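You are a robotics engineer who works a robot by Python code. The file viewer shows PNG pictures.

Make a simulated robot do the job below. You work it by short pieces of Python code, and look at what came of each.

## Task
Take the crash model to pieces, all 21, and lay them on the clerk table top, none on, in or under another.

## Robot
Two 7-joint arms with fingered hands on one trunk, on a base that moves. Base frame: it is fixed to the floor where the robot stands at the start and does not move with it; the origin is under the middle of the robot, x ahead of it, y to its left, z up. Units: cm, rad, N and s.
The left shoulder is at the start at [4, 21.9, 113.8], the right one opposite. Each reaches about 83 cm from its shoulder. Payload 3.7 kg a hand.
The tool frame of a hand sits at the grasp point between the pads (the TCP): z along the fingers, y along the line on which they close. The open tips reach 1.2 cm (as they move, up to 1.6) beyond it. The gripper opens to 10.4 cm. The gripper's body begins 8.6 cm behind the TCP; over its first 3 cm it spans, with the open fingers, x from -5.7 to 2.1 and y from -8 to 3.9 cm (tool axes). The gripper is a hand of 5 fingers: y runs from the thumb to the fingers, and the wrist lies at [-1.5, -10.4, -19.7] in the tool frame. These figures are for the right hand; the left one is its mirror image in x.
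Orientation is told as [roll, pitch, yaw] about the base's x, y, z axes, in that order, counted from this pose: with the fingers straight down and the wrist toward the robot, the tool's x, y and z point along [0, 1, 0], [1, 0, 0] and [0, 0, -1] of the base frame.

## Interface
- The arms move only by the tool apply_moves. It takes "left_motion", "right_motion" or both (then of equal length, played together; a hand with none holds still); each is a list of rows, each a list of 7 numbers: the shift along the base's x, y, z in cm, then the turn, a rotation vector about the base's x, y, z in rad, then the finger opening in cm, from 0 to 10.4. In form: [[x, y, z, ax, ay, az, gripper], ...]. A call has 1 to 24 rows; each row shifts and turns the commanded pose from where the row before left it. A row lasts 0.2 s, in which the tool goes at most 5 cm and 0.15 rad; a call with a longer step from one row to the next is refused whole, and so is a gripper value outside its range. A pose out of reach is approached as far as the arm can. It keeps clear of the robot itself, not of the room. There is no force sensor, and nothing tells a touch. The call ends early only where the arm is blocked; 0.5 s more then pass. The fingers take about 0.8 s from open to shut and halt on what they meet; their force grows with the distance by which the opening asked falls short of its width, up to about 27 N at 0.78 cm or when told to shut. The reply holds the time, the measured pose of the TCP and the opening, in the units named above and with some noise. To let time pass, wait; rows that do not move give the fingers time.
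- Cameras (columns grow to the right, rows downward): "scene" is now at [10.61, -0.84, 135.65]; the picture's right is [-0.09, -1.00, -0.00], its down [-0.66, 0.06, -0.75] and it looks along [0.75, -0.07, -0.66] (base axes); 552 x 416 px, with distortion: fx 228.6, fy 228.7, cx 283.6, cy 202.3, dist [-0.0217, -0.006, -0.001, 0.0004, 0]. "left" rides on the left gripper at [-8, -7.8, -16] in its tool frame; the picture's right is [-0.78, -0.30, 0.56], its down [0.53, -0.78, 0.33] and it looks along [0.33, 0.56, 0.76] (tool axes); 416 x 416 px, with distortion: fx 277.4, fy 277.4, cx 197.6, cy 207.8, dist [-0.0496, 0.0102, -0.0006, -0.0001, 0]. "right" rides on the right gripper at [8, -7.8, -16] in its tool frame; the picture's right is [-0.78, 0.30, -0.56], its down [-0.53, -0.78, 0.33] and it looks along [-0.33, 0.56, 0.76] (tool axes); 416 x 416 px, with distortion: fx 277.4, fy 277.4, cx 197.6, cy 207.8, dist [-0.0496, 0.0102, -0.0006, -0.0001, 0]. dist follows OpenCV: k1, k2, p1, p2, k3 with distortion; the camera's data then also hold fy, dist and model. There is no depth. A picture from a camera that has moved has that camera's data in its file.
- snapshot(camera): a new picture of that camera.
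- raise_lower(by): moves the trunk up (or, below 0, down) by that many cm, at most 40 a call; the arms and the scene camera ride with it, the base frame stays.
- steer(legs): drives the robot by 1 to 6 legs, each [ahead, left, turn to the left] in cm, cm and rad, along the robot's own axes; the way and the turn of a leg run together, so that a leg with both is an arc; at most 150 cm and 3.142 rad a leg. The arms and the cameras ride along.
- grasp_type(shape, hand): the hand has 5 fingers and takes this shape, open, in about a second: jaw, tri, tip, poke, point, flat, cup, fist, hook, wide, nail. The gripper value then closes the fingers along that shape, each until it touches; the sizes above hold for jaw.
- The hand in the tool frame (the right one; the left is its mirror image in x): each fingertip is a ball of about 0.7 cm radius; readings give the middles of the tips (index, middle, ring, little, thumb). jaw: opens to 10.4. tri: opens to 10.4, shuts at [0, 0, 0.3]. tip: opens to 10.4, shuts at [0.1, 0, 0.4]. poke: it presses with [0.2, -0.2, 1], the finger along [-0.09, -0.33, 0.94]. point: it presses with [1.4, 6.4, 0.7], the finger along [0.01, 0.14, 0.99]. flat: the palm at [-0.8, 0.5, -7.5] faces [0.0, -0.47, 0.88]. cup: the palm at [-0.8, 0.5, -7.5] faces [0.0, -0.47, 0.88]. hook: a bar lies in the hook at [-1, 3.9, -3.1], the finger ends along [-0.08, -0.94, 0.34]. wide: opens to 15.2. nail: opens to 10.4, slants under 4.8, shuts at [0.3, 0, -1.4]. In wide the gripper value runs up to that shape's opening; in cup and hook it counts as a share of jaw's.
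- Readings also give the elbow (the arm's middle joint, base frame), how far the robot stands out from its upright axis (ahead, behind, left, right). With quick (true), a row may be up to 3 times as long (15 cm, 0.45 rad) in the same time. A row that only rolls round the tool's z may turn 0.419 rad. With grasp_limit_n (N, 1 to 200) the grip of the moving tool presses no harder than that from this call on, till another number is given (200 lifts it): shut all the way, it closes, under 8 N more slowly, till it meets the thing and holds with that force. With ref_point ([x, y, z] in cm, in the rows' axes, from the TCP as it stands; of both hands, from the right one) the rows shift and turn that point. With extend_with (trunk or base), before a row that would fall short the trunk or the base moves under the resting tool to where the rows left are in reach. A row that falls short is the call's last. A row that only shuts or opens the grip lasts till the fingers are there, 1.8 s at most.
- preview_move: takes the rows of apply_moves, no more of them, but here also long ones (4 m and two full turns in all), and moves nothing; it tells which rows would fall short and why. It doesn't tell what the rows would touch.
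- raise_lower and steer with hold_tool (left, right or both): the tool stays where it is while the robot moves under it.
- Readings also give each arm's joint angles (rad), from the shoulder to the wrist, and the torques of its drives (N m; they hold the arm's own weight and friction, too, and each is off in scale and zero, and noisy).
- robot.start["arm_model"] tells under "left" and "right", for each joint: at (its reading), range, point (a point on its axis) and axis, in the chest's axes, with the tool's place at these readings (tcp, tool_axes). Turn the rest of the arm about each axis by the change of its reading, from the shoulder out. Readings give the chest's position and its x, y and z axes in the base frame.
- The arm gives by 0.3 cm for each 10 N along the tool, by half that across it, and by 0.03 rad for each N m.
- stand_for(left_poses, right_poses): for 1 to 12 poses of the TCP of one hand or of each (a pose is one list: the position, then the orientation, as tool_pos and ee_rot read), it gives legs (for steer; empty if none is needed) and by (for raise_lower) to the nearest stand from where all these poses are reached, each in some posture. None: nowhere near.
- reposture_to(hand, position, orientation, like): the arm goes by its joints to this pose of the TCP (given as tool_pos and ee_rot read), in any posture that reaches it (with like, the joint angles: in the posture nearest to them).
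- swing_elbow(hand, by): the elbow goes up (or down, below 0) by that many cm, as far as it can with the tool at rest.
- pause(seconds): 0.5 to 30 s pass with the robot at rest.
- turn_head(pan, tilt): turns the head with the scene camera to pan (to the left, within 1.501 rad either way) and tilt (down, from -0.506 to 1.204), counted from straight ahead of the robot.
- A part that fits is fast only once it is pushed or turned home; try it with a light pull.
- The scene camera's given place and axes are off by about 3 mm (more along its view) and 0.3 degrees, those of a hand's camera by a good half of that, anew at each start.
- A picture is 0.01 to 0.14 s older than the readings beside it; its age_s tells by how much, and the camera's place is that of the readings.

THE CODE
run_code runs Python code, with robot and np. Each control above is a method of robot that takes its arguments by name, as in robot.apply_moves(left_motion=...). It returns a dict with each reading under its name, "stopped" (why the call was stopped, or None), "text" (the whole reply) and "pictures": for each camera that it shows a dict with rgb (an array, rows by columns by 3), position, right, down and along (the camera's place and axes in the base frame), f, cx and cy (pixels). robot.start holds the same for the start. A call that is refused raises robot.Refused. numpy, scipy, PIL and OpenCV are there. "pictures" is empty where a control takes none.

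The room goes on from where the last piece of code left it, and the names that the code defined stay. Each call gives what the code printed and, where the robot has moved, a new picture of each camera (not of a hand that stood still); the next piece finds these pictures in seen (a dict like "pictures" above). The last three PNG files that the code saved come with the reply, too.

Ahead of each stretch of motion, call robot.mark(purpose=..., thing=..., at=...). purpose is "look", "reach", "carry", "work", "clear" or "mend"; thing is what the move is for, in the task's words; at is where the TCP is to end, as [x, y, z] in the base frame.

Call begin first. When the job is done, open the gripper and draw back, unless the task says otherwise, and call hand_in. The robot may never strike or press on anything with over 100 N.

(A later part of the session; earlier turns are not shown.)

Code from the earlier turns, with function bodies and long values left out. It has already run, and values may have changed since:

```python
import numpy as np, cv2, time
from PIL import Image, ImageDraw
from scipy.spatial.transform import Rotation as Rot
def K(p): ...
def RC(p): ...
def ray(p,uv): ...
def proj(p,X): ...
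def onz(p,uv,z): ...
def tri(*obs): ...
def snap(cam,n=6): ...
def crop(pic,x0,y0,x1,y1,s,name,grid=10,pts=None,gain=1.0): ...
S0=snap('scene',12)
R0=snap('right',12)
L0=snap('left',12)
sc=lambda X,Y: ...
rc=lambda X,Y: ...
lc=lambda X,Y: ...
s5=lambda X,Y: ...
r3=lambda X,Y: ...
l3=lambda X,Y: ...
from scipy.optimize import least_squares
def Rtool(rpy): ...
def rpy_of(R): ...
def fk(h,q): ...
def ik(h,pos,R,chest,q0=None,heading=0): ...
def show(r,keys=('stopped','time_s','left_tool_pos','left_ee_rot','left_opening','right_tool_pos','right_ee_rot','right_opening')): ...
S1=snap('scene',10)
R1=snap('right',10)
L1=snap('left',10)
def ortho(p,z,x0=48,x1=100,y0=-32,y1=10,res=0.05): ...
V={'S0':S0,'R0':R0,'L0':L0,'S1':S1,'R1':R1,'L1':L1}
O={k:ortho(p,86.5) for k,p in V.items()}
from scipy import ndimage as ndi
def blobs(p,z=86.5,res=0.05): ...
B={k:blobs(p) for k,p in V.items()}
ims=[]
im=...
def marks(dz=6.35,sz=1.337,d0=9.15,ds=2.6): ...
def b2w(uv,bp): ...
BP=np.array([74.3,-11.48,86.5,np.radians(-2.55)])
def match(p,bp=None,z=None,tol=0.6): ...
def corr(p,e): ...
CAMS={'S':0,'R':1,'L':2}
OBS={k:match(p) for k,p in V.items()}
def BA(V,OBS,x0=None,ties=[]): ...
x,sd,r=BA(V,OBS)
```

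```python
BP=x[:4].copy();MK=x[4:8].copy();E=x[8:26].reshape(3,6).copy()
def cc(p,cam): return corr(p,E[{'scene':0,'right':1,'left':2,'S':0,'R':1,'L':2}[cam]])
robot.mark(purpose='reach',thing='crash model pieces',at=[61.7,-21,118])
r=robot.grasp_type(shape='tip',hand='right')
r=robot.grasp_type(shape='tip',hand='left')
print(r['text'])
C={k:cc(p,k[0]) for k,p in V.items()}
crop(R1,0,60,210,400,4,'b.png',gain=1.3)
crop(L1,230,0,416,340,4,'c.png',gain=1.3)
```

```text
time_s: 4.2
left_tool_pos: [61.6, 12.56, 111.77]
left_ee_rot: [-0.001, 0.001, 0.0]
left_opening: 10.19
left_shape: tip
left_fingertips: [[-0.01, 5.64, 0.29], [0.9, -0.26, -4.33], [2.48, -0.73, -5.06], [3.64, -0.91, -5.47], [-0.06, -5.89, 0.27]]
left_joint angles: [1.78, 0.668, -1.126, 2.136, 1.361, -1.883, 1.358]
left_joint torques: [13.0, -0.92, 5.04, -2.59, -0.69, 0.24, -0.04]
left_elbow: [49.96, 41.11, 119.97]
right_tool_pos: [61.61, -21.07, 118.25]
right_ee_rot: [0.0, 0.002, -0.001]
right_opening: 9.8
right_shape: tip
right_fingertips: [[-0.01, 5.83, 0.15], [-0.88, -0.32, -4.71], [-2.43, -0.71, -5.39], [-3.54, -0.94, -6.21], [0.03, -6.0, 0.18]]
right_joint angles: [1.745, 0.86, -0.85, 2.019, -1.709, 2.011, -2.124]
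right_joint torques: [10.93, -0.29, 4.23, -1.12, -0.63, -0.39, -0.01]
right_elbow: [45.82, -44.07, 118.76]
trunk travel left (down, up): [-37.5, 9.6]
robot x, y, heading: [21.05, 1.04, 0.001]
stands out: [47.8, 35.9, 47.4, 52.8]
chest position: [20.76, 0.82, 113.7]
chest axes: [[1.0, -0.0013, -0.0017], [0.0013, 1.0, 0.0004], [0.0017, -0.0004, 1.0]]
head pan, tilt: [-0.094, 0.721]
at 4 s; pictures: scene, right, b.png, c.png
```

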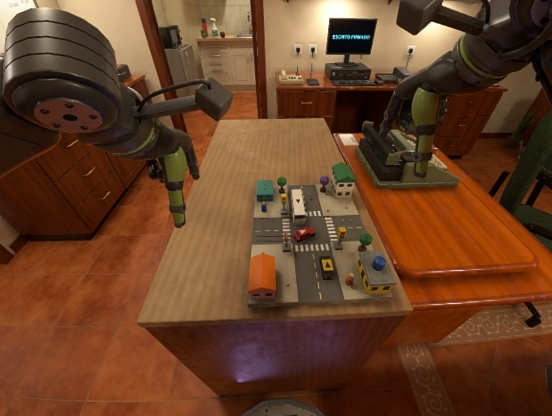

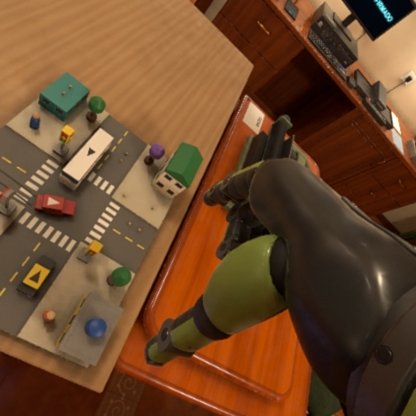

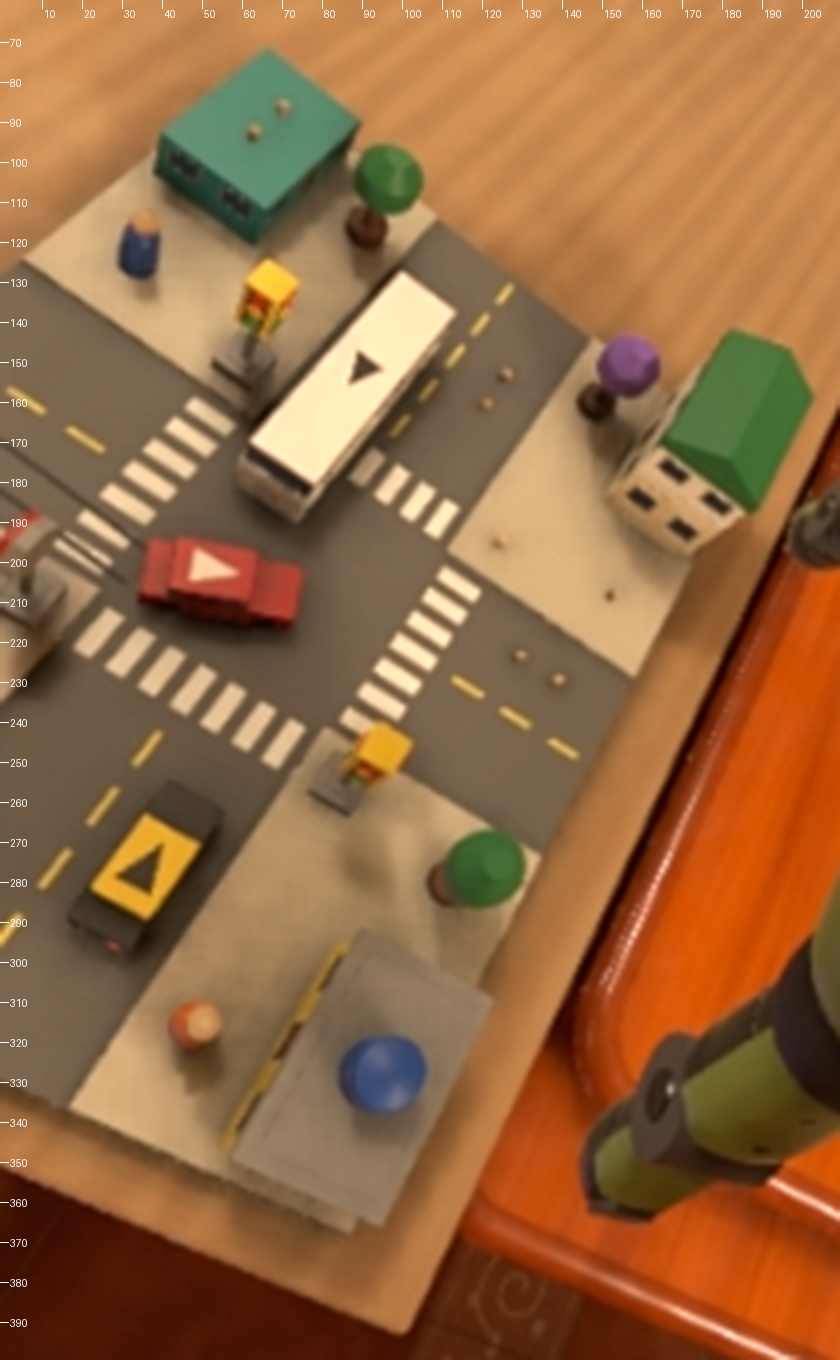

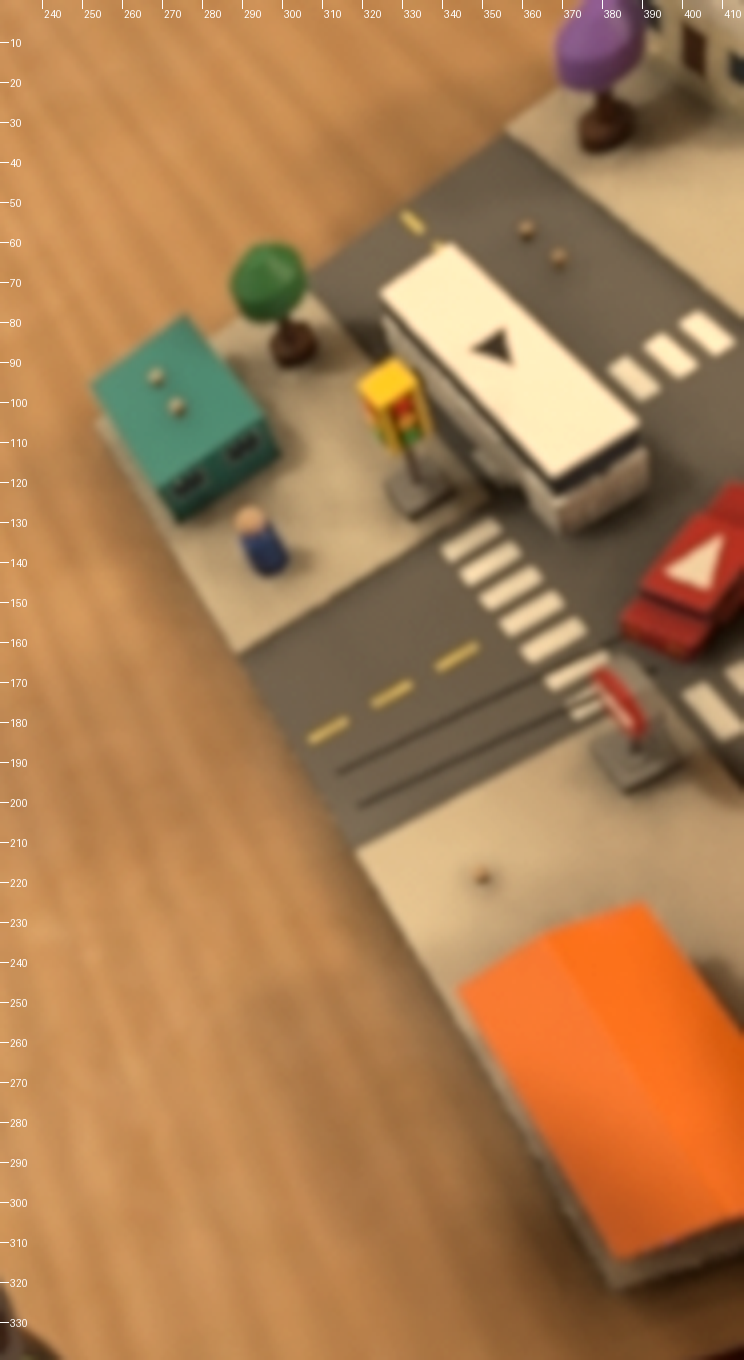

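```python
sc=lambda X,Y:(C['S0'],(230+X/8-.5,120+Y/8-.5))
rc=lambda X,Y:(C['R0'],(X/5-.5,10+Y/5-.5))
lc=lambda X,Y:(C['L0'],(200+X/5-.5,Y/5-.5))
s1=lambda X,Y:(C['S1'],(190+X/5-.5,150+Y/5-.5))
r1=lambda X,Y:(C['R1'],(X/4-.5,60+Y/4-.5))
l1=lambda X,Y:(C['L1'],(230+X/4-.5,Y/4-.5))
r13=lambda X,Y:(C['R1'],(X/3-.5,Y/3-.5))
l13=lambda X,Y:(C['L1'],(X/3-.5,Y/3-.5))
s5=lambda X,Y:(C['S0'],(140+X/5-.5,90+Y/5-.5))
r3=lambda X,Y:(C['R0'],(X/3-.5,Y/3-.5))
l3=lambda X,Y:(C['L0'],(X/3-.5,Y/3-.5))
F={
'table NL':[s5(107,777),l3(565,810),l13(695,1179)],
'table NR':[s5(1166,741),r3(445,810),r1(408,1333)],
'table FR':[s5(877,80),r3(783,124),r13(763,197)],
'table FL':[l3(372,68),l13(398,127)],
'NLblock left far':[sc(160,606),rc(185,378),lc(279,648),l1(356,852),s1(310,475)],
'FLblock left near':[sc(173,465),rc(347,258),lc(189,489),l1(236,654),r1(22,258)],
'FRblock inner':[sc(628,452),rc(752,581),lc(661,136),r1(448,549)],
'NRblock road near':[sc(720,873),rc(435,1018),r1(70,1105),s1(772,750)],
'taxi tri':[sc(627,692),rc(503,803),lc(900,425),r1(143,871),s1(689,576)],
'taxi roof FL':[rc(503,755),lc(828,423),r1(149,813)],
'taxi roof FR':[rc(552,793),lc(902,369),r1(200,845)],
'taxi roof NL':[rc(455,812),lc(893,479),r1(90,889)],
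'taxi roof NR':[rc(506,851),lc(968,427),r1(146,920)],
'taxi FL':[rc(517,740),lc(803,402),r1(174,779)],
'taxi FR':[rc(565,775),lc(876,360),r1(225,811)],
'taxi NL':[rc(424,848),lc(910,515),r1(68,915)],
'red tri':[sc(487,521),rc(547,548),lc(570,333),r1(210,567),l1(702,566)],
'red rear L':[rc(483,518),lc(515,388),r1(147,538),l1(622,616)],
'red front L':[rc(628,566),lc(620,266),r1(305,567)],
'red front R':[rc(617,613),lc(670,277),r1(297,617)],
'red rear R':[rc(472,568),lc(565,410),r1(139,592),l1(680,642)],
'bus tri':[sc(461,354),rc(680,382),lc(413,161),r1(364,367),l1(496,347)],
'bus FL':[sc(423,294),rc(709,299),lc(320,128),r1(403,269),l1(379,292)],
'bus FR':[sc(488,292),rc(761,345),lc(383,75),r1(456,312),l1(450,242)],
'bus NL':[sc(433,428),rc(579,433),lc(448,268),r1(247,440),l1(556,476)],
'bus NR':[sc(501,425),rc(637,482),lc(525,209),r1(312,486),l1(641,422)],
'teal FL':[sc(197,244),rc(569,78),lc(62,250),r1(268,48),l1(89,384)],
'teal FR':[sc(299,242),rc(659,160),lc(153,174),r1(360,122),l1(186,313)],
'teal NL':[sc(192,320),rc(477,148),lc(125,330),r1(161,134),l1(161,490)],
'teal NR':[sc(301,318),rc(572,229),lc(222,255),r1(264,209),l1(268,420)],
'teal peg1':[rc(587,132),lc(122,233),r1(283,106),l1(156,377)],
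'teal peg2':[rc(563,151),lc(137,254),r1(254,131),l1(177,406)],
'orange ridge near':[sc(212,762),lc(503,819),s1(360,688)],
'orange ridge far':[sc(222,603),rc(154,435),lc(385,628),l1(547,933),s1(365,517)],
'orange eave NR':[sc(298,793),rc(50,678),lc(610,790),s1(430,708)],
'orange eave FR':[sc(296,631),rc(225,523),lc(478,602),l1(646,902),s1(424,535)],
'orange eave NL':[sc(134,797),lc(433,892),l1(620,1260),s1(293,711)],
'orange eave FL':[lc(324,705),l1(456,989),s1(303,540)],
'tree1':[sc(360,243),rc(695,206),lc(221,125),r1(389,178),l1(268,282)],
'tree1 base':[rc(662,268),lc(258,198),r1(367,228),l1(293,344)],
'purple':[sc(644,239),rc(931,415),r1(629,366),s1(672,152)],
'purple base':[sc(638,311),rc(891,464),r1(596,402),l1(606,127)],
'tree2':[sc(875,543),rc(819,843),r1(486,868),s1(880,446)],
'tl1 top':[sc(367,305),rc(607,268),lc(297,182),r1(272,280),l1(387,381)],
'tl2 top':[sc(725,477),rc(735,693),lc(895,77),r1(385,746),s1(763,395)],
'tl1 base':[sc(373,424),rc(556,378),lc(357,310),r1(243,358),l1(420,486)],
'tl2 base':[sc(709,607),rc(664,776),lc(908,250),r1(343,780)],
'stop':[sc(366,520),rc(390,468),lc(467,430),l1(619,703)],
'stop base':[sc(379,616),rc(371,551),lc(516,513),l1(635,755)],
'blue head':[sc(237,368),rc(470,221),lc(193,349),r1(144,222),l1(251,520)],
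'orange head':[sc(765,730),rc(567,938),r1(203,1022),s1(808,628)],
'tank top':[sc(935,628),rc(753,973),r1(391,1070),s1(951,555)],
'gray NL':[sc(873,760),rc(608,1040),r1(232,1160),s1(900,672)],
'gray NR':[sc(1031,755),rc(745,1126),r1(381,1227),s1(1033,665)],
'gray FL':[sc(826,612),rc(716,873),r1(361,927),s1(845,510)],
'gray FR':[rc(836,962),r1(494,999),s1(966,507)],
'green ridge near':[sc(787,200),rc(1052,481),r1(727,444),s1(782,127)],
'green ridge far':[sc(755,120),rc(1097,393),r1(790,346),s1(757,62)],
'green eave NL':[sc(726,235),rc(975,475),r1(663,444),s1(734,162)],
'green eave NR':[sc(840,232),rc(1063,553),r1(753,514),s1(826,158)],
'green eave FL':[rc(1036,380),r1(733,329),s1(711,84)],
'green eave FR':[rc(1119,455),r1(813,398)],
'cream bot NR':[sc(818,358),rc(985,624),r1(688,556),s1(808,237)],
'cream bot NL':[sc(720,361),rc(908,553),r1(609,495),s1(728,240)],
}
def w2b(X,bp=None):
    bp=BP if bp is None else bp
    c,s=np.cos(bp[3]),np.sin(bp[3]);d=np.array(X)-bp[:3]
    return np.array([c*d[0]+s*d[1],-s*d[0]+c*d[1],d[2]])
np.set_printoptions(precision=2)
T={}
for k,o in F.items():
    X,e=tri(*o);T[k]=X;print(f'{k:20s}',X,'board',w2b(X),'%.2f'%e.max())
```

```text
table NL             [53.19 28.82 84.94] board [-22.96  39.23  -1.77] 0.17
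table NR             [ 50.42 -30.58  84.85] board [-22.95 -20.25  -1.85] 0.11
table FR             [159.26 -35.49  85.09] board [ 86.   -20.07  -1.61] 0.10
table FL             [163.    23.98  84.67] board [86.96 39.5  -2.04] 0.05
NLblock left far     [70.12  4.62 86.85] board [-4.91 15.84  0.15] 0.12
FLblock left near    [80.09  4.14 86.93] board [ 5.07 15.82  0.23] 0.08
FRblock inner        [ 79.08 -16.64  87.06] board [ 5.02 -4.99  0.36] 0.03
NRblock road near    [ 53.33 -15.47  86.9 ] board [-20.75  -5.01   0.19] 0.07
taxi tri             [ 60.79 -13.29  89.06] board [-13.4   -2.49   2.36] 0.07
taxi roof FL         [ 62.73 -12.34  88.59] board [-11.51  -1.45   1.89] 0.13
taxi roof FR         [ 62.4  -14.49  89.  ] board [-11.74  -3.61   2.29] 0.07
taxi roof NL         [ 59.53 -12.16  88.82] board [-14.71  -1.42   2.11] 0.06
taxi roof NR         [ 59.34 -14.31  88.99] board [-14.8   -3.57   2.29] 0.06
taxi FL              [ 64.21 -12.44  88.07] board [-10.03  -1.48   1.37] 0.08
taxi FR              [ 64.   -14.61  88.09] board [-10.13  -3.65   1.38] 0.05
taxi NL              [ 58.51 -12.02  87.88] board [-15.74  -1.33   1.18] 0.25
red tri              [71.67 -9.15 89.17] board [-2.72  2.16  2.46] 0.10
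red rear L           [71.67 -6.65 88.63] board [-2.84  4.66  1.93] 0.12
red front L          [ 74.22 -12.04  88.08] board [-0.05 -0.61  1.38] 0.21
red front R          [ 72.17 -12.8   87.96] board [-2.06 -1.47  1.26] 0.07
red rear R           [69.96 -7.47 87.98] board [-4.51  3.75  1.27] 0.24
bus tri              [82.59 -9.33 90.55] board [8.19 2.49 3.85] 0.08
bus FL               [88.37 -8.08 90.39] board [13.91  4.    3.68] 0.10
bus FR               [ 88.09 -11.06  90.5 ] board [13.76  1.01  3.79] 0.14
bus NL               [76.51 -7.51 90.63] board [2.03 4.02 3.92] 0.13
bus NR               [ 76.29 -10.45  90.72] board [1.95 1.07 4.01] 0.15
teal FL              [94.98  2.73 89.94] board [20.   15.11  3.23] 0.12
teal FR              [94.69 -2.36 89.93] board [19.95 10.01  3.22] 0.14
teal NL              [86.79  2.84 90.3 ] board [11.82 14.84  3.59] 0.23
teal NR              [86.6  -2.07 90.21] board [11.86  9.92  3.51] 0.19
teal peg1            [92.15  0.32 90.39] board [17.29 12.57  3.68] 0.08
teal peg2            [89.84  0.39 90.54] board [14.98 12.53  3.84] 0.06
orange ridge near    [54.78  2.05 92.57] board [-20.11  12.56   5.87] 0.08
orange ridge far     [62.78  1.59 92.86] board [-12.1   12.47   6.16] 0.10
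orange eave NR       [54.55 -0.73 91.1 ] board [-20.22   9.77   4.39] 0.11
orange eave FR       [62.63 -1.09 91.39] board [-12.13   9.78   4.68] 0.12
orange eave NL       [54.8   4.77 91.2 ] board [-20.23  15.27   4.49] 0.04
orange eave FL       [63.    4.43 91.19] board [-12.02  15.31   4.49] 0.04
tree1                [91.44 -5.25 91.53] board [16.85  6.97  4.83] 0.05
tree1 base           [91.46 -5.25 87.62] board [16.86  6.97  0.91] 0.10
purple               [ 90.8  -19.15  91.48] board [16.85 -6.95  4.77] 0.06
purple base          [ 90.87 -19.19  87.48] board [16.92 -6.98  0.77] 0.10
tree2                [ 65.72 -23.78  91.51] board [ -7.98 -12.74   4.8 ] 0.06
tl1 top              [81.27 -4.98 94.1 ] board [6.67 6.77 7.39] 0.07
tl2 top              [ 67.24 -17.85  94.03] board [-6.74 -6.74  7.33] 0.07
tl1 base             [81.27 -5.   87.75] board [6.67 6.74 1.05] 0.17
tl2 base             [ 67.22 -17.86  87.49] board [-6.76 -6.75  0.79] 0.18
stop                 [67.71 -3.9  92.48] board [-6.92  7.21  5.78] 0.06
stop base            [67.81 -4.31 87.65] board [-6.81  6.81  0.94] 0.09
blue head            [82.76  0.91 90.24] board [ 7.89 12.72  3.53] 0.09
orange head          [ 57.05 -17.59  90.17] board [-16.94  -6.95   3.47] 0.09
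tank top             [ 57.65 -23.23  94.03] board [-16.07 -12.57   7.33] 0.08
gray NL              [ 53.72 -20.29  91.74] board [-20.14  -9.81   5.03] 0.13
gray NR              [ 53.47 -25.8   91.81] board [-20.13 -15.32   5.1 ] 0.10
gray FL              [ 61.84 -20.72  91.59] board [-12.    -9.86   4.88] 0.17
gray FR              [ 61.51 -26.34  91.64] board [-12.07 -15.49   4.93] 0.13
green ridge near     [ 87.23 -24.71  95.4 ] board [ 13.54 -12.66   8.69] 0.44
green ridge far      [ 94.18 -24.94  96.  ] board [ 20.49 -12.57   9.29] 0.18
green eave NL        [ 86.09 -21.85  94.  ] board [12.27 -9.86  7.29] 0.24
green eave NR        [ 85.46 -27.17  94.33] board [ 11.89 -15.2    7.62] 0.08
green eave FL        [ 94.51 -22.32  94.22] board [20.7  -9.93  7.52] 0.06
green eave FR        [ 93.39 -27.54  94.92] board [ 19.83 -15.2    8.21] 0.06
cream bot NR         [ 86.05 -27.34  87.39] board [ 12.49 -15.34   0.68] 0.29
cream bot NL         [ 86.57 -22.29  87.22] board [ 12.77 -10.27   0.51] 0.35
at 4 s; pictures: none, as the robot has not moved
```

```python
from scipy.spatial.transform import Slerp
YB=BP[3]; ZT=84.9
def W(u,v,z): 
    p=b2w([[u,v]],BP)[0];p[2]=z;return p
def RY(yaw,pitch=0,roll=0): return Rtool([roll,pitch,YB+yaw])
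last=r
def read(n=4):
    rs=[robot.snapshot(camera='scene') for i in range(n)]
    return rs
cmd={}
def sync(h,r,grip=None):
    cmd[h]=[np.array(r[h+'_tool_pos'],float),Rtool(r[h+'_ee_rot']),cmd[h][2] if grip is None else grip]
cmd['left']=[np.array([61.62,12.56,111.75]),Rtool([-.001,.002,0]),10.4]
cmd['right']=[np.array([61.66,-21.06,118.18]),Rtool([0,.002,-.001]),10.4]
def curve(h,wps,rad=4.0,vmax=4.2,v0=1.2,v1=0.8,acc=1.3,wmax=0.125,start=None):
    """wps: list of (pos,R,grip); None keeps the former. Returns list of absolute poses, one per row."""
    P=[cmd[h] if start is None else start]
    for w in wps: P.append([P[-1][i] if w[i] is None else w[i] for i in range(3)])
    pos=np.array([p[0] for p in P],float);g=np.array([p[2] for p in P],float)
    sl=Slerp(np.arange(len(P)),Rot.from_matrix(np.array([p[1] for p in P])))
    n=len(P)-1;L=np.maximum(np.linalg.norm(np.diff(pos,axis=0),axis=1),1e-6)
    t=np.linspace(0,n,300*n+1);X=np.array([np.interp(t,np.arange(n+1),pos[:,i]) for i in range(3)]).T
    rads=rad if np.ndim(rad) else [rad]*n
    for k in range(1,n):
        a=min(rads[k-1]/L[k-1],.5 if k>1 else .9);b=min(rads[k-1]/L[k],.5 if k<n-1 else .9)
        if a<=0 or b<=0: continue
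        m=(t>k-a)&(t<k+b);s=((t[m]-(k-a))/(a+b))[:,None]
        A=pos[k]+(pos[k-1]-pos[k])*a;Bq=pos[k]+(pos[k+1]-pos[k])*b
        X[m]=(1-s)**2*A+2*s*(1-s)*pos[k]+s*s*Bq
    Rs=sl(t);G=np.interp(t,np.arange(n+1),g)
    ds=np.linalg.norm(np.diff(X,axis=0),axis=1);da=(Rs[1:]*Rs[:-1].inv()).magnitude()
    de=np.maximum(ds,da*vmax/wmax);S=np.cumsum(de)-de/2
    v=np.minimum(vmax,np.minimum(np.sqrt(v0**2+2*acc*S),np.sqrt(v1**2+2*acc*.6*(de.sum()-S))))
    tt=np.r_[0,np.cumsum(de/v+1e-9)];N=max(1,int(np.ceil(tt[-1])))
    ti=np.interp(np.arange(1,N+1)*tt[-1]/N,tt,t)
    return [[np.array([np.interp(a,t,X[:,i]) for i in range(3)]),sl(a).as_matrix(),float(np.interp(a,t,G))] for a in ti]
def torows(h,poses):
    prev=cmd[h];rows=[]
    for p in poses:
        rows.append([*map(float,p[0]-prev[0]),*map(float,Rot.from_matrix(p[1]@prev[1].T).as_rotvec()),float(np.clip(p[2],0,10.4))]);prev=p
    return rows
LOG=[]
def play(left=None,right=None,**kw):
    global last
    D={h:list(p) for h,p in (('left',left),('right',right)) if p}
    N=max(len(p) for p in D.values())
    for h in D: D[h]+= [D[h][-1]]*(N-len(D[h]))
    nch=int(np.ceil(N/24));sz=int(np.ceil(N/nch))
    for i in range(0,N,sz):
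        r=robot.apply_moves(**{h+'_motion':torows(h,D[h][i:i+sz]) for h in D},**kw)
        last=r;LOG.append({k:v for k,v in r.items() if k!='pictures'})
        for h in D: cmd[h]=[np.array(a) if np.ndim(a) else a for a in D[h][i:i+sz][-1]]
        if r['stopped']:
            print('STOPPED',r['stopped']);print(r['text'])
            for h in D: sync(h,r)
            raise RuntimeError('stopped')
    for h in D:
        e=np.array(r[h+'_tool_pos'])-cmd[h][0];ea=Rot.from_matrix(Rtool(r[h+'_ee_rot'])@cmd[h][1].T).as_rotvec()
        print(h,'t',r['time_s'],'pos',r[h+'_tool_pos'],'err',e,'rot err',np.round(ea*1000),'open',r[h+'_opening'],'q',r[h+'_joint angles'])
    return r
def pv(h,poses):
    rows=torows(h,poses)
    if len(rows)>24:
        idx=np.unique(np.linspace(0,len(poses)-1,24).round().astype(int));rows=torows(h,[poses[i] for i in idx])
    t=robot.preview_move(**{h+'_motion':rows})['text'];return t
def line(h,d,n,grip=None,start=None):
    s=cmd[h] if start is None else start
    return [[s[0]+np.array(d,float)*(i+1)/n,s[1],s[2] if grip is None else grip] for i in range(n)]
g=W(-16.15,12.55,96.5)
ps=curve('left',[(g+[0,0,4],RY(0),10.2),(g,None,None)])
print(len(ps),pv('left',ps))
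robot.mark(purpose='reach',thing='orange roof',at=W(-16.15,12.55,91.9).tolist())
r=play(left=ps)
print(r['left_fingertips'])
L2=snap('left',8);S2=snap('scene',8)
crop(L2,100,100,416,416,4,'a.png',gain=1.3)
crop(S2,120,120,400,340,5,'b.png',gain=1.3)
print(robot.snapshot(camera='left').keys())
```

```text
8 every row is in reach
left fingertips at the last pose, as now bent (base frame): [[64.3, 1.6, 96.3], [58.4, 2.8, 101.3], [58.1, 4.4, 102.1], [58.1, 5.5, 102.8], [52.7, 2.2, 96.4]]
left t 8.8 pos [58.75, 1.78, 96.69] err [ 0.01 -0.08  0.19] rot err [ 0.  2. -1.] open 9.26 q [1.649, 0.374, -1.538, 2.238, 1.035, -1.721, 1.77]
[[-0.01, 5.65, 0.37], [0.87, -0.39, -4.77], [2.48, -0.71, -5.51], [3.63, -0.82, -6.16], [-0.06, -5.89, 0.27]]
dict_keys(['stopped', 'text', 'taken', 'pictures'])
at 11 s; pictures: scene, left, a.png, b.png
```

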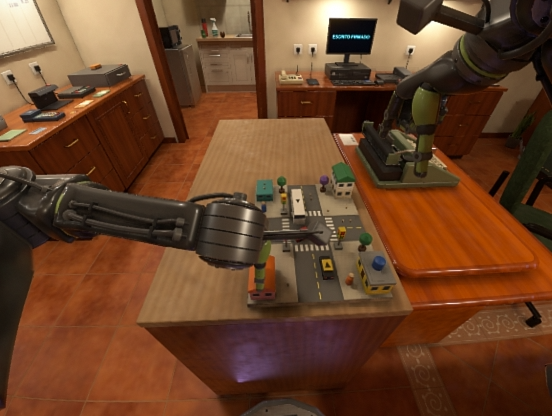

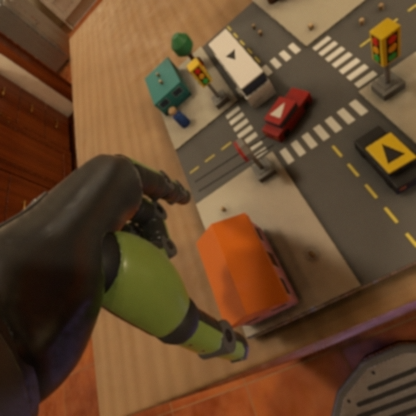

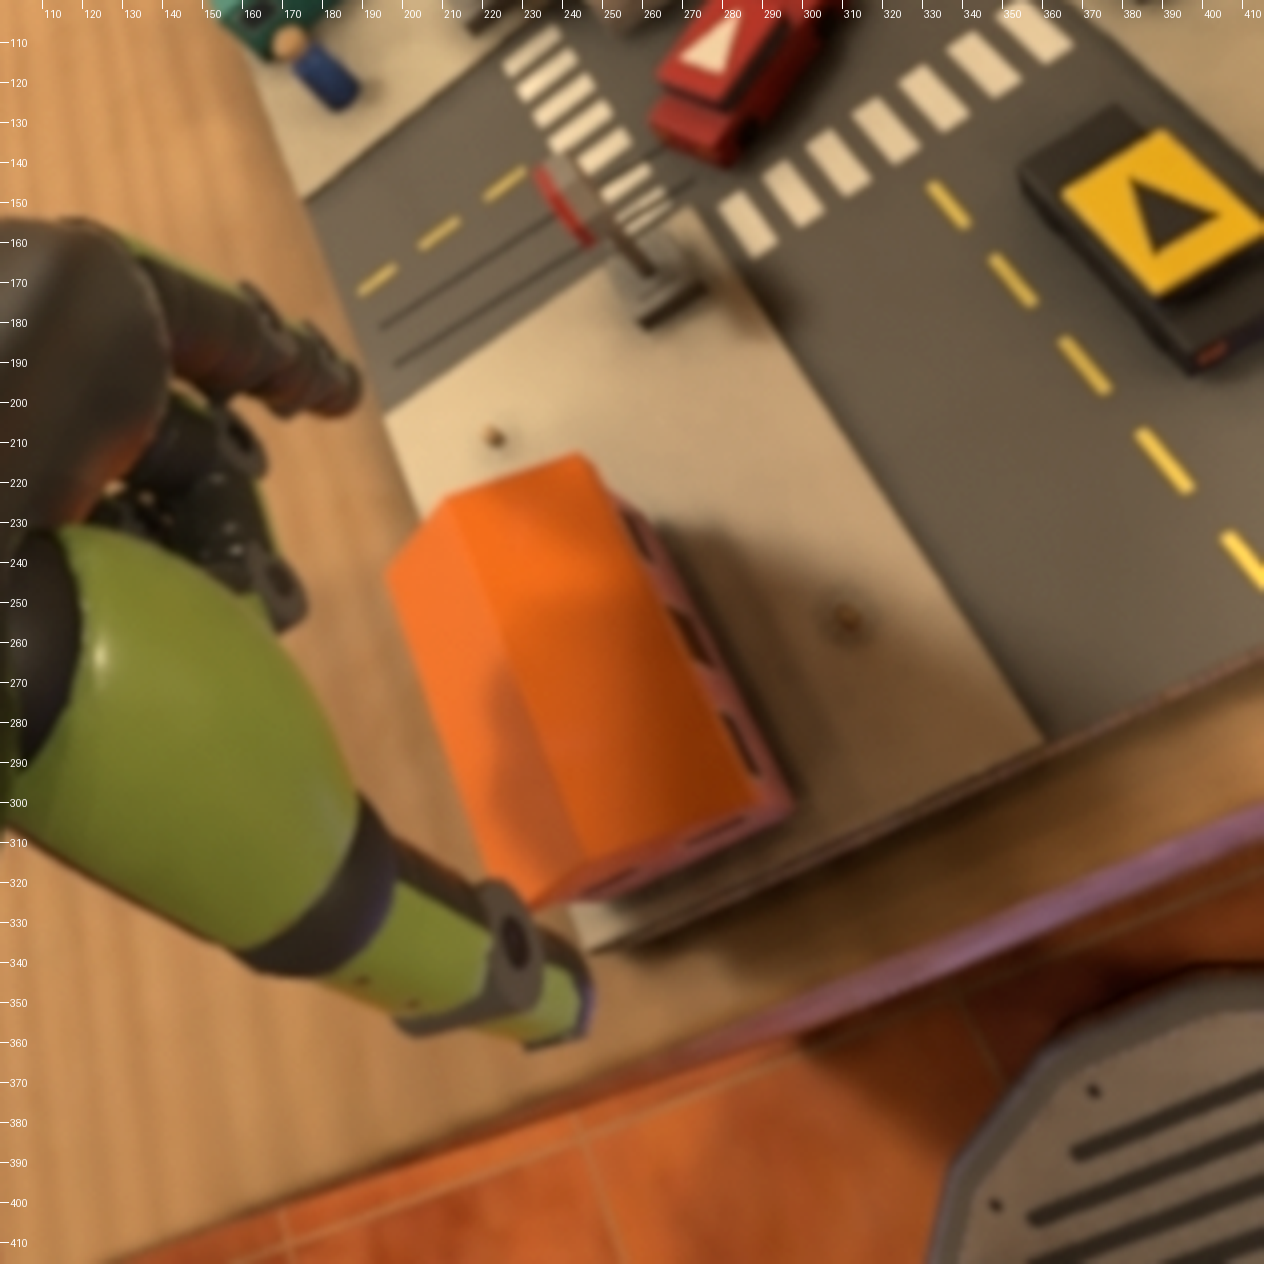

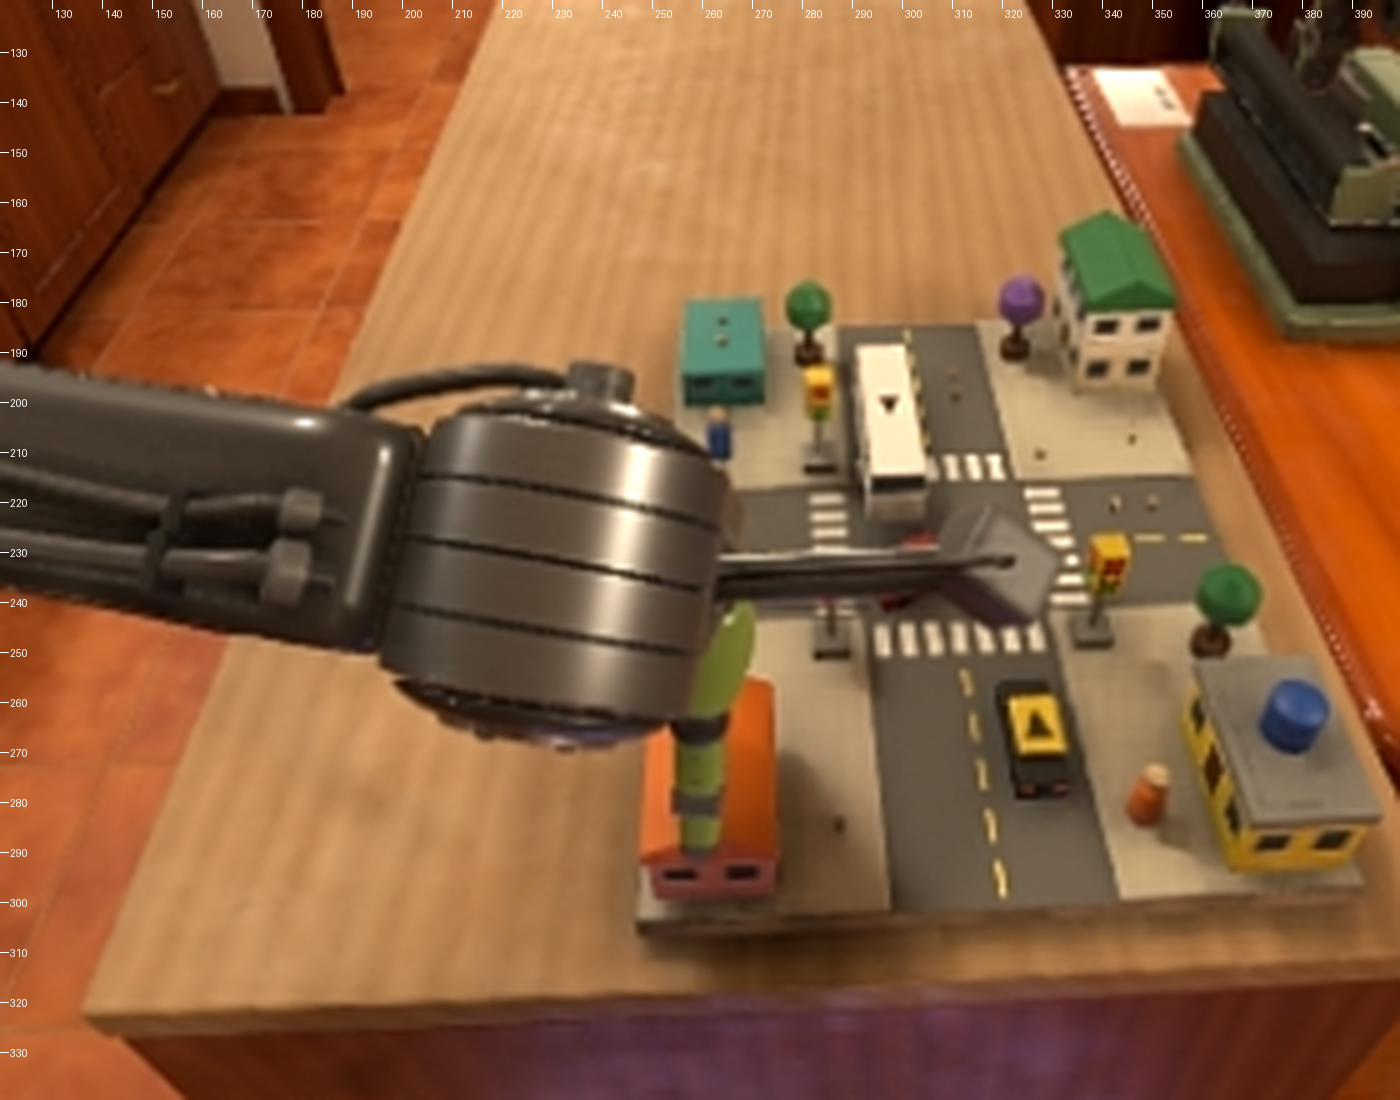

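```python
def addview(k,p):
    V[k]=p; OBS[k]=match(cc(p,k[0])); print(k,len(OBS[k][0]))
def reBA(ties=[]):
    global BP,E,MK
    x,sd,r=BA(V,OBS,ties=ties)
    BP=x[:4].copy();MK=x[4:8].copy();E=x[8:26].reshape(3,6).copy()
    print(np.round(x[:8],3).tolist(),np.round(sd[:4],3).tolist());print(np.round(E*[1,1,1,100,100,100],2));print('rms',np.sqrt(np.mean(r.fun**2)),x[26:29])
addview('L2',L2);addview('S2',S2);reBA()
def box(u,v,du,dv,h0,h1,ang=0):
    c,s=np.cos(ang),np.sin(ang)
    P=[(u+c*a*du/2-s*b*dv/2,v+s*a*du/2+c*b*dv/2) for a,b in ((-1,-1),(1,-1),(1,1),(-1,1))]
    S=[]
    for i in range(4):
        S+=[[(*P[i],h0),(*P[(i+1)%4],h0)],[(*P[i],h1),(*P[(i+1)%4],h1)],[(*P[i],h0),(*P[i],h1)]]
    return S
def ring(u,v,r,h):
    a=np.linspace(0,2*np.pi,17);return [[(u+r*np.cos(a[i]),v+r*np.sin(a[i]),h),(u+r*np.cos(a[i+1]),v+r*np.sin(a[i+1]),h)] for i in range(16)]
def roof(u,v,h):
    S=box(u,v,8.1,5.5,h,h+.35)+[[(u-4.05,v,h+2.1),(u+4.05,v,h+2.1)]]
    for a in (-4.05,4.05):
        for b in (-2.75,2.75): S.append([(u+a,v+b,h+.35),(u+a,v,h+2.1)])
    return S
def overlay(p,cam,S,x0,y0,x1,y1,s,name,wpts=None,gain=1.3):
    q=cc(p,cam);im=crop(p,x0,y0,x1,y1,s,None,gain=gain,grid=10 if s>3 else 20);d=ImageDraw.Draw(im)
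    for seg in S:
        X=b2w(np.array(seg),BP)
        if ((X-q['position'])@q['along']).min()<3: continue
        uv=(proj(q,X)-[x0,y0]+.5)*s;d.line(uv.ravel().tolist(),fill=(0,255,255))
    if wpts is not None:
        for X in wpts:
            u,v=(proj(q,X)[0]-[x0,y0]+.5)*s; rr=0.7*q['f']/np.linalg.norm(X-q['position'])*s; d.ellipse([u-rr,v-rr,u+rr,v+rr],outline=(255,0,255))
    im.save(name)
def tips(h,r=None):
    r=last if r is None else r
    return np.array(r[h+'_tool_pos'])+np.array(r[h+'_fingertips'])@Rtool(r[h+'_ee_rot']).T
S=roof(-16.15,12.55,4.0)+box(-16.15,12.55,7.7,5.1,.2,3.8)+box(-6.8,6.8,2,2,.2,.9)+box(-12.9,-2.5,5.7,2.3,.3,1.35)+box(0,0,41.6,31.7,-1.8,0.2)
overlay(L2,'L',S,130,90,416,380,4,'a.png',wpts=tips('left'))
```

```text
L2 33
S2 24
[74.294, -11.481, 86.647, -0.046, 6.405, 1.349, 9.238, 2.601] [0.183, 0.139, 0.211, 0.002]
[[ 0.16  0.05  0.42  0.04 -0.33  0.32]
 [ 0.06 -0.09 -0.36  0.19 -0.13 -0.05]
 [ 0.06  0.11  0.08  0.26 -0.2   0.11]]
rms 0.9171937948817315 [-0.04 -0.04  0.  ]
at 11 s; pictures: a.png
```

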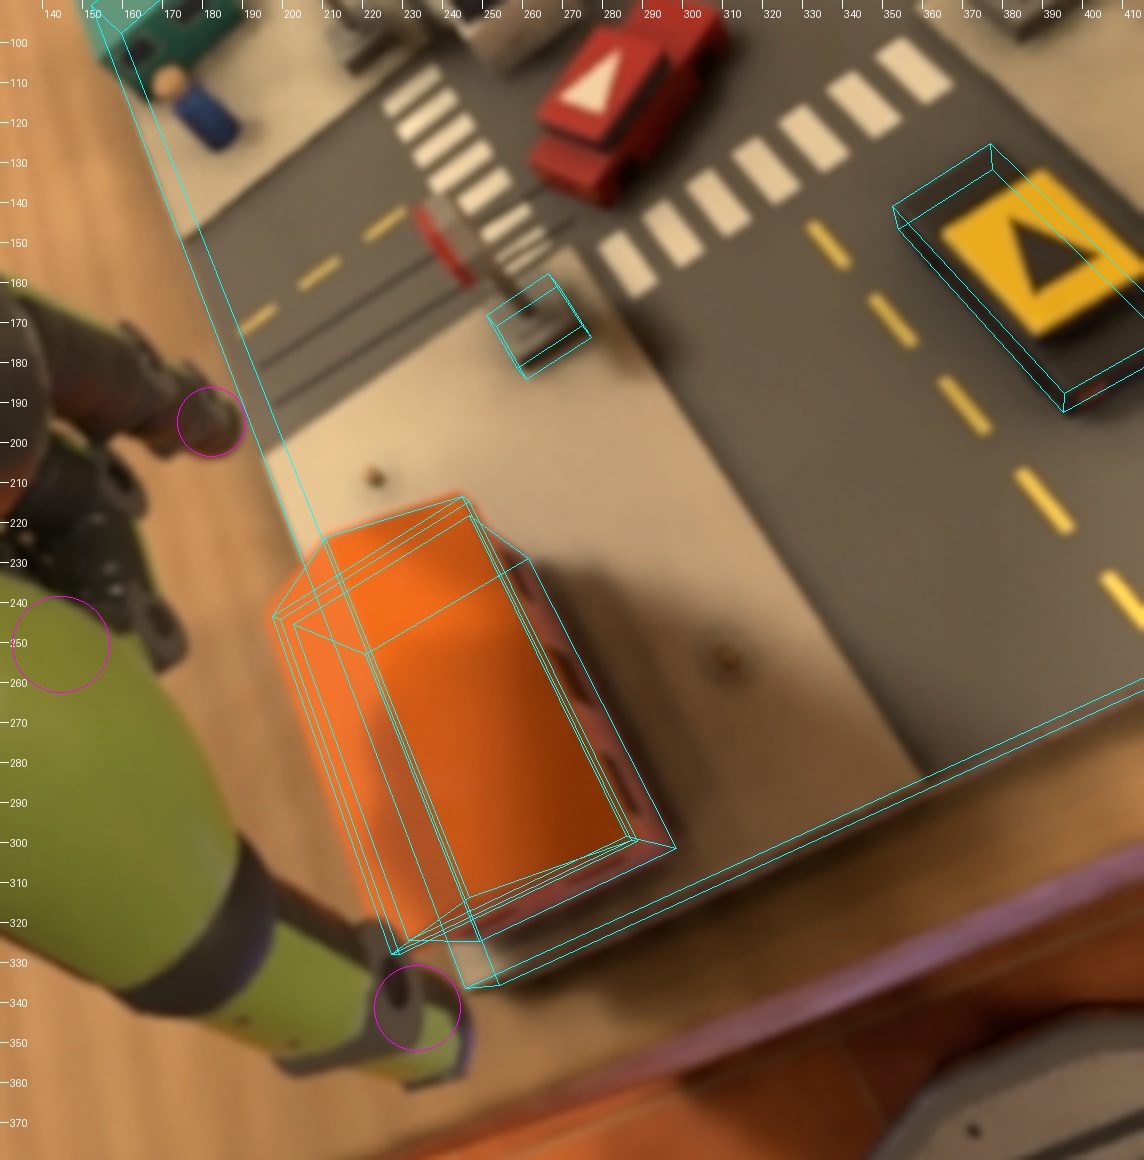

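```python
def hold(h,n=1,grip=None,start=None):
    s=cmd[h] if start is None else start
    return [[s[0].copy(),s[1],s[2] if grip is None else grip] for i in range(n)]
g=W(-16.15,12.6,91.75)
r=play(left=curve('left',[(g,RY(0),9.8)],v1=.6))
print(r['left_fingertips'],r['left_joint torques'])
robot.mark(purpose='work',thing='orange roof',at=(g+[0,0,2]).tolist())
r=play(left=hold('left',1,0.0),grasp_limit_n=15)
print(r['left_fingertips'],r['left_joint torques'])
La=r['pictures']['left']
r=play(left=line('left',[0,0,1.2],4))
print(r['left_fingertips'],r['left_joint torques'])
crop(La,130,130,416,380,3,'a.png',gain=1.3)
crop(r['pictures']['left'],130,130,416,380,3,'b.png',gain=1.3)
crop(snap('scene',6),220,220,400,340,6,'c.png',gain=1.3)
```

```text
left t 14.5 pos [58.8, 1.9, 91.71] err [ 0.06  0.05 -0.04] rot err [ 0.  4. -1.] open 9.18 q [1.569, 0.374, -1.648, 2.243, 0.895, -1.672, 1.81]
[[0.02, 5.65, 0.28], [0.87, -0.39, -4.77], [2.48, -0.71, -5.51], [3.63, -0.82, -6.16], [-0.07, -5.74, 0.2]] [14.01, 0.18, 5.71, -0.29, -0.64, -0.19, -0.02]
left t 16.2 pos [58.81, 1.91, 91.74] err [ 0.07  0.06 -0.01] rot err [ 0.  4. -1.] open 7.89 q [1.569, 0.374, -1.648, 2.241, 0.897, -1.674, 1.81]
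[[-0.05, 4.72, 0.37], [0.92, -0.28, -5.18], [2.48, -0.66, -5.85], [3.59, -0.78, -6.64], [-0.03, -4.38, 0.34]] [13.29, -0.21, 5.63, -0.08, -0.6, -0.12, 0.0]
Traceback (most recent call last):
  File "code14", line 11, in <module>
    La=r['pictures']['left']
       ~~~~~~~~~~~~~^^^^^^^^
KeyError: 'left'
at 16 s; pictures: scene, left
```

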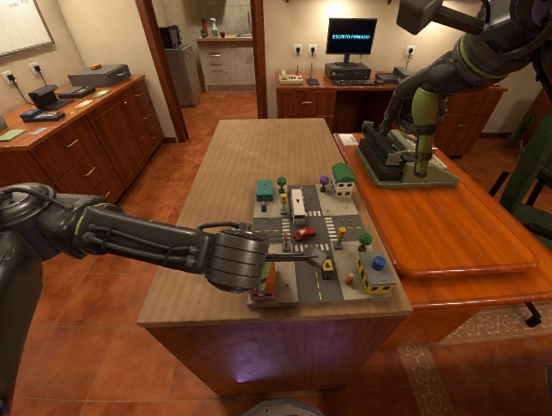

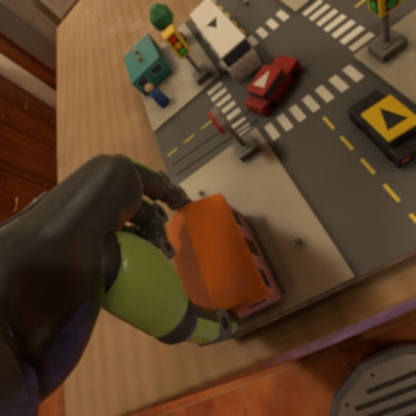

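```python
La=snap('left',4)
r=play(left=line('left',[0,0,1.2],4))
print(r['left_fingertips'],r['left_joint torques'])
Lb=snap('left',4)
crop(La,130,130,416,380,3,'a.png',gain=1.3)
crop(Lb,130,130,416,380,3,'b.png',gain=1.3)
crop(snap('scene',6),220,220,400,340,6,'c.png',gain=1.3)
```

```text
left t 19.4 pos [58.53, 1.88, 92.96] err [-0.21  0.03  0.01] rot err [ 0.  4. -1.] open 7.86 q [1.587, 0.374, -1.621, 2.246, 0.93, -1.688, 1.805]
[[-0.05, 4.72, 0.37], [0.84, -0.21, -5.8], [2.5, -0.39, -6.61], [3.66, -0.55, -6.89], [-0.03, -4.38, 0.34]] [13.96, 0.23, 5.9, -0.45, -0.73, -0.1, -0.05]
at 20 s; pictures: scene, left, a.png, b.png, c.png
```

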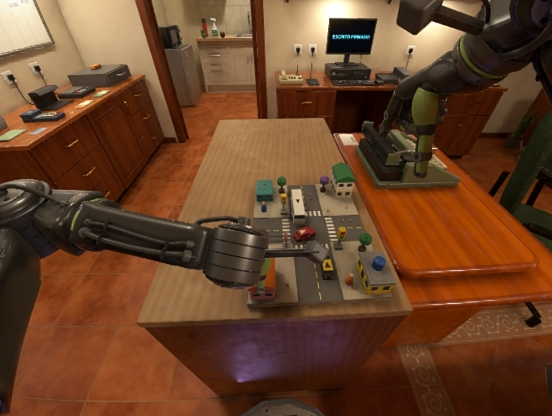

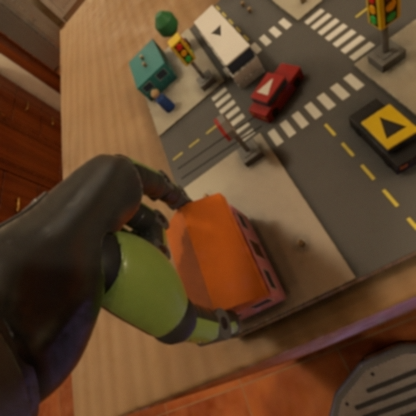

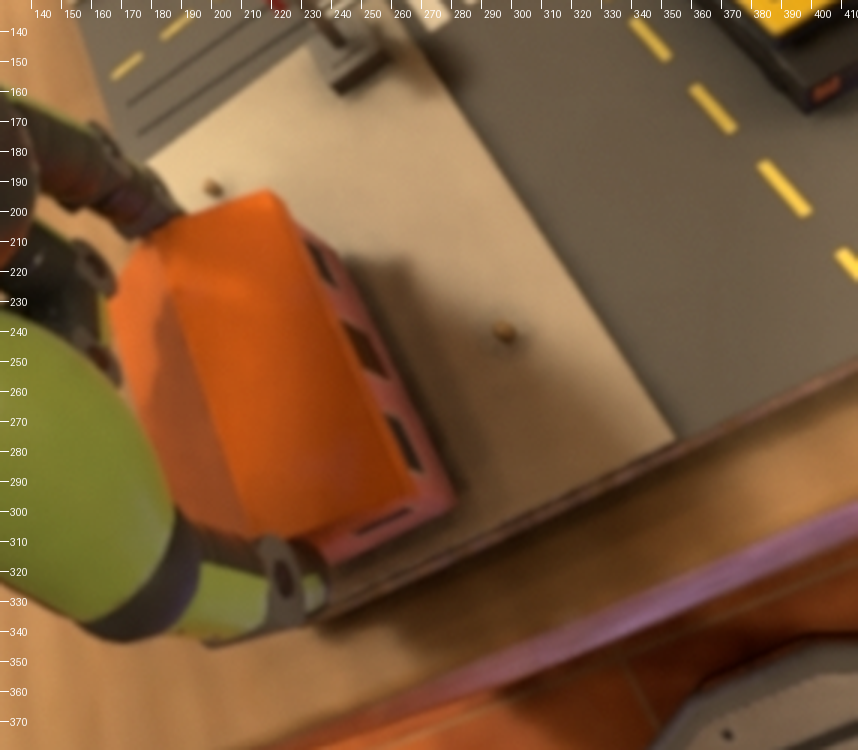

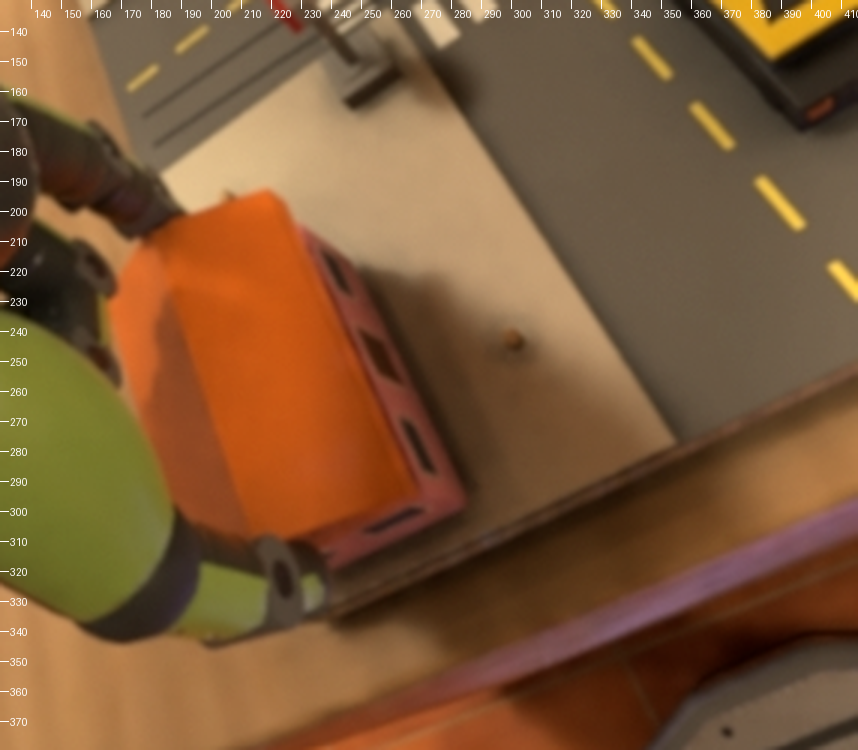

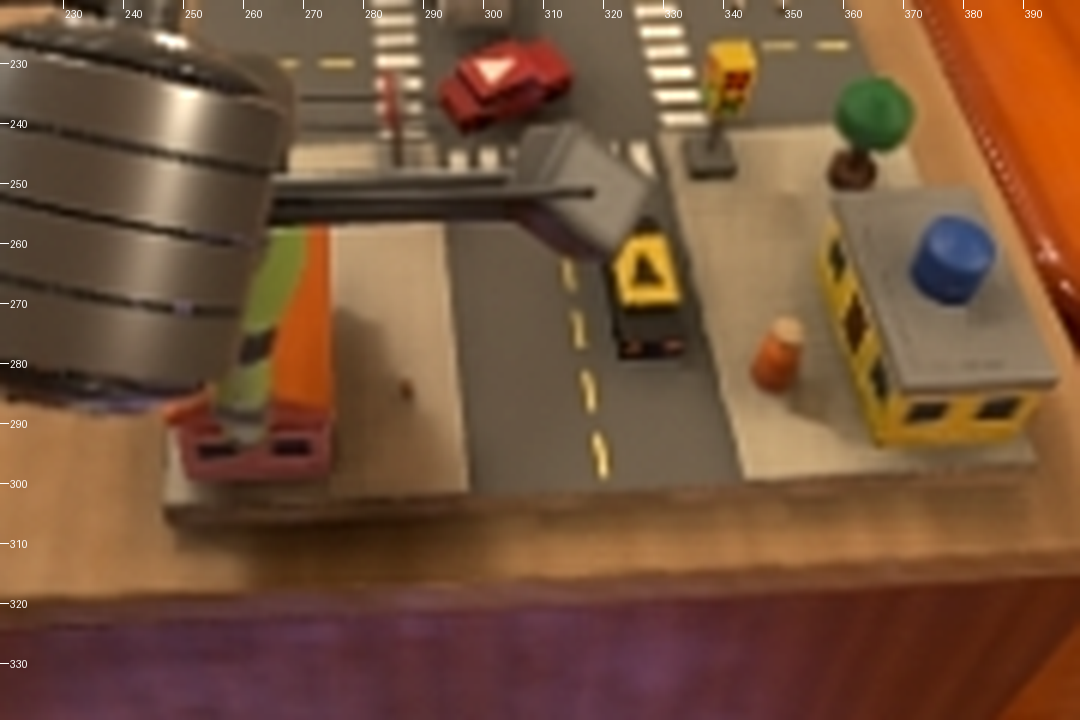

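```python
YB=BP[3]
tg=W(16.3,20.8,86.35)
ps=curve('left',[(cmd['left'][0]+[0,0,3.5],None,None),(W(12,21,96),None,None),(tg+[0,0,5],None,None),(tg,None,None)],rad=[3,6,3],v1=.45)
print(len(ps),pv('left',ps))
robot.mark(purpose='carry',thing='orange roof',at=tg.tolist())
r=play(left=ps)
print(r['left_fingertips'],r['left_joint torques'])
L3=snap('left',6);S3=snap('scene',6)
crop(L3,100,100,416,416,3,'a.png',gain=1.3)
crop(S3,130,140,400,340,5,'b.png',gain=1.3)
```

```text
14 every row is in reach
left fingertips at the last pose, as now bent (base frame): [[96.2, 8.4, 86.0], [91.3, 9.4, 92.2], [91.2, 11.1, 93.0], [91.1, 12.3, 93.4], [87.1, 8.7, 86.1]]
left t 25.4 pos [91.54, 8.61, 86.53] err [0.   0.06 0.18] rot err [ 0.  2. -1.] open 7.87 q [1.438, 0.159, -1.548, 0.77, 1.07, -0.953, 0.717]
[[-0.05, 4.72, 0.37], [0.84, -0.21, -5.8], [2.5, -0.39, -6.61], [3.66, -0.55, -6.89], [-0.03, -4.38, 0.34]] [18.68, -0.49, 4.0, -0.47, -0.32, 0.32, -0.12]
at 26 s; pictures: scene, left, a.png, b.png
```

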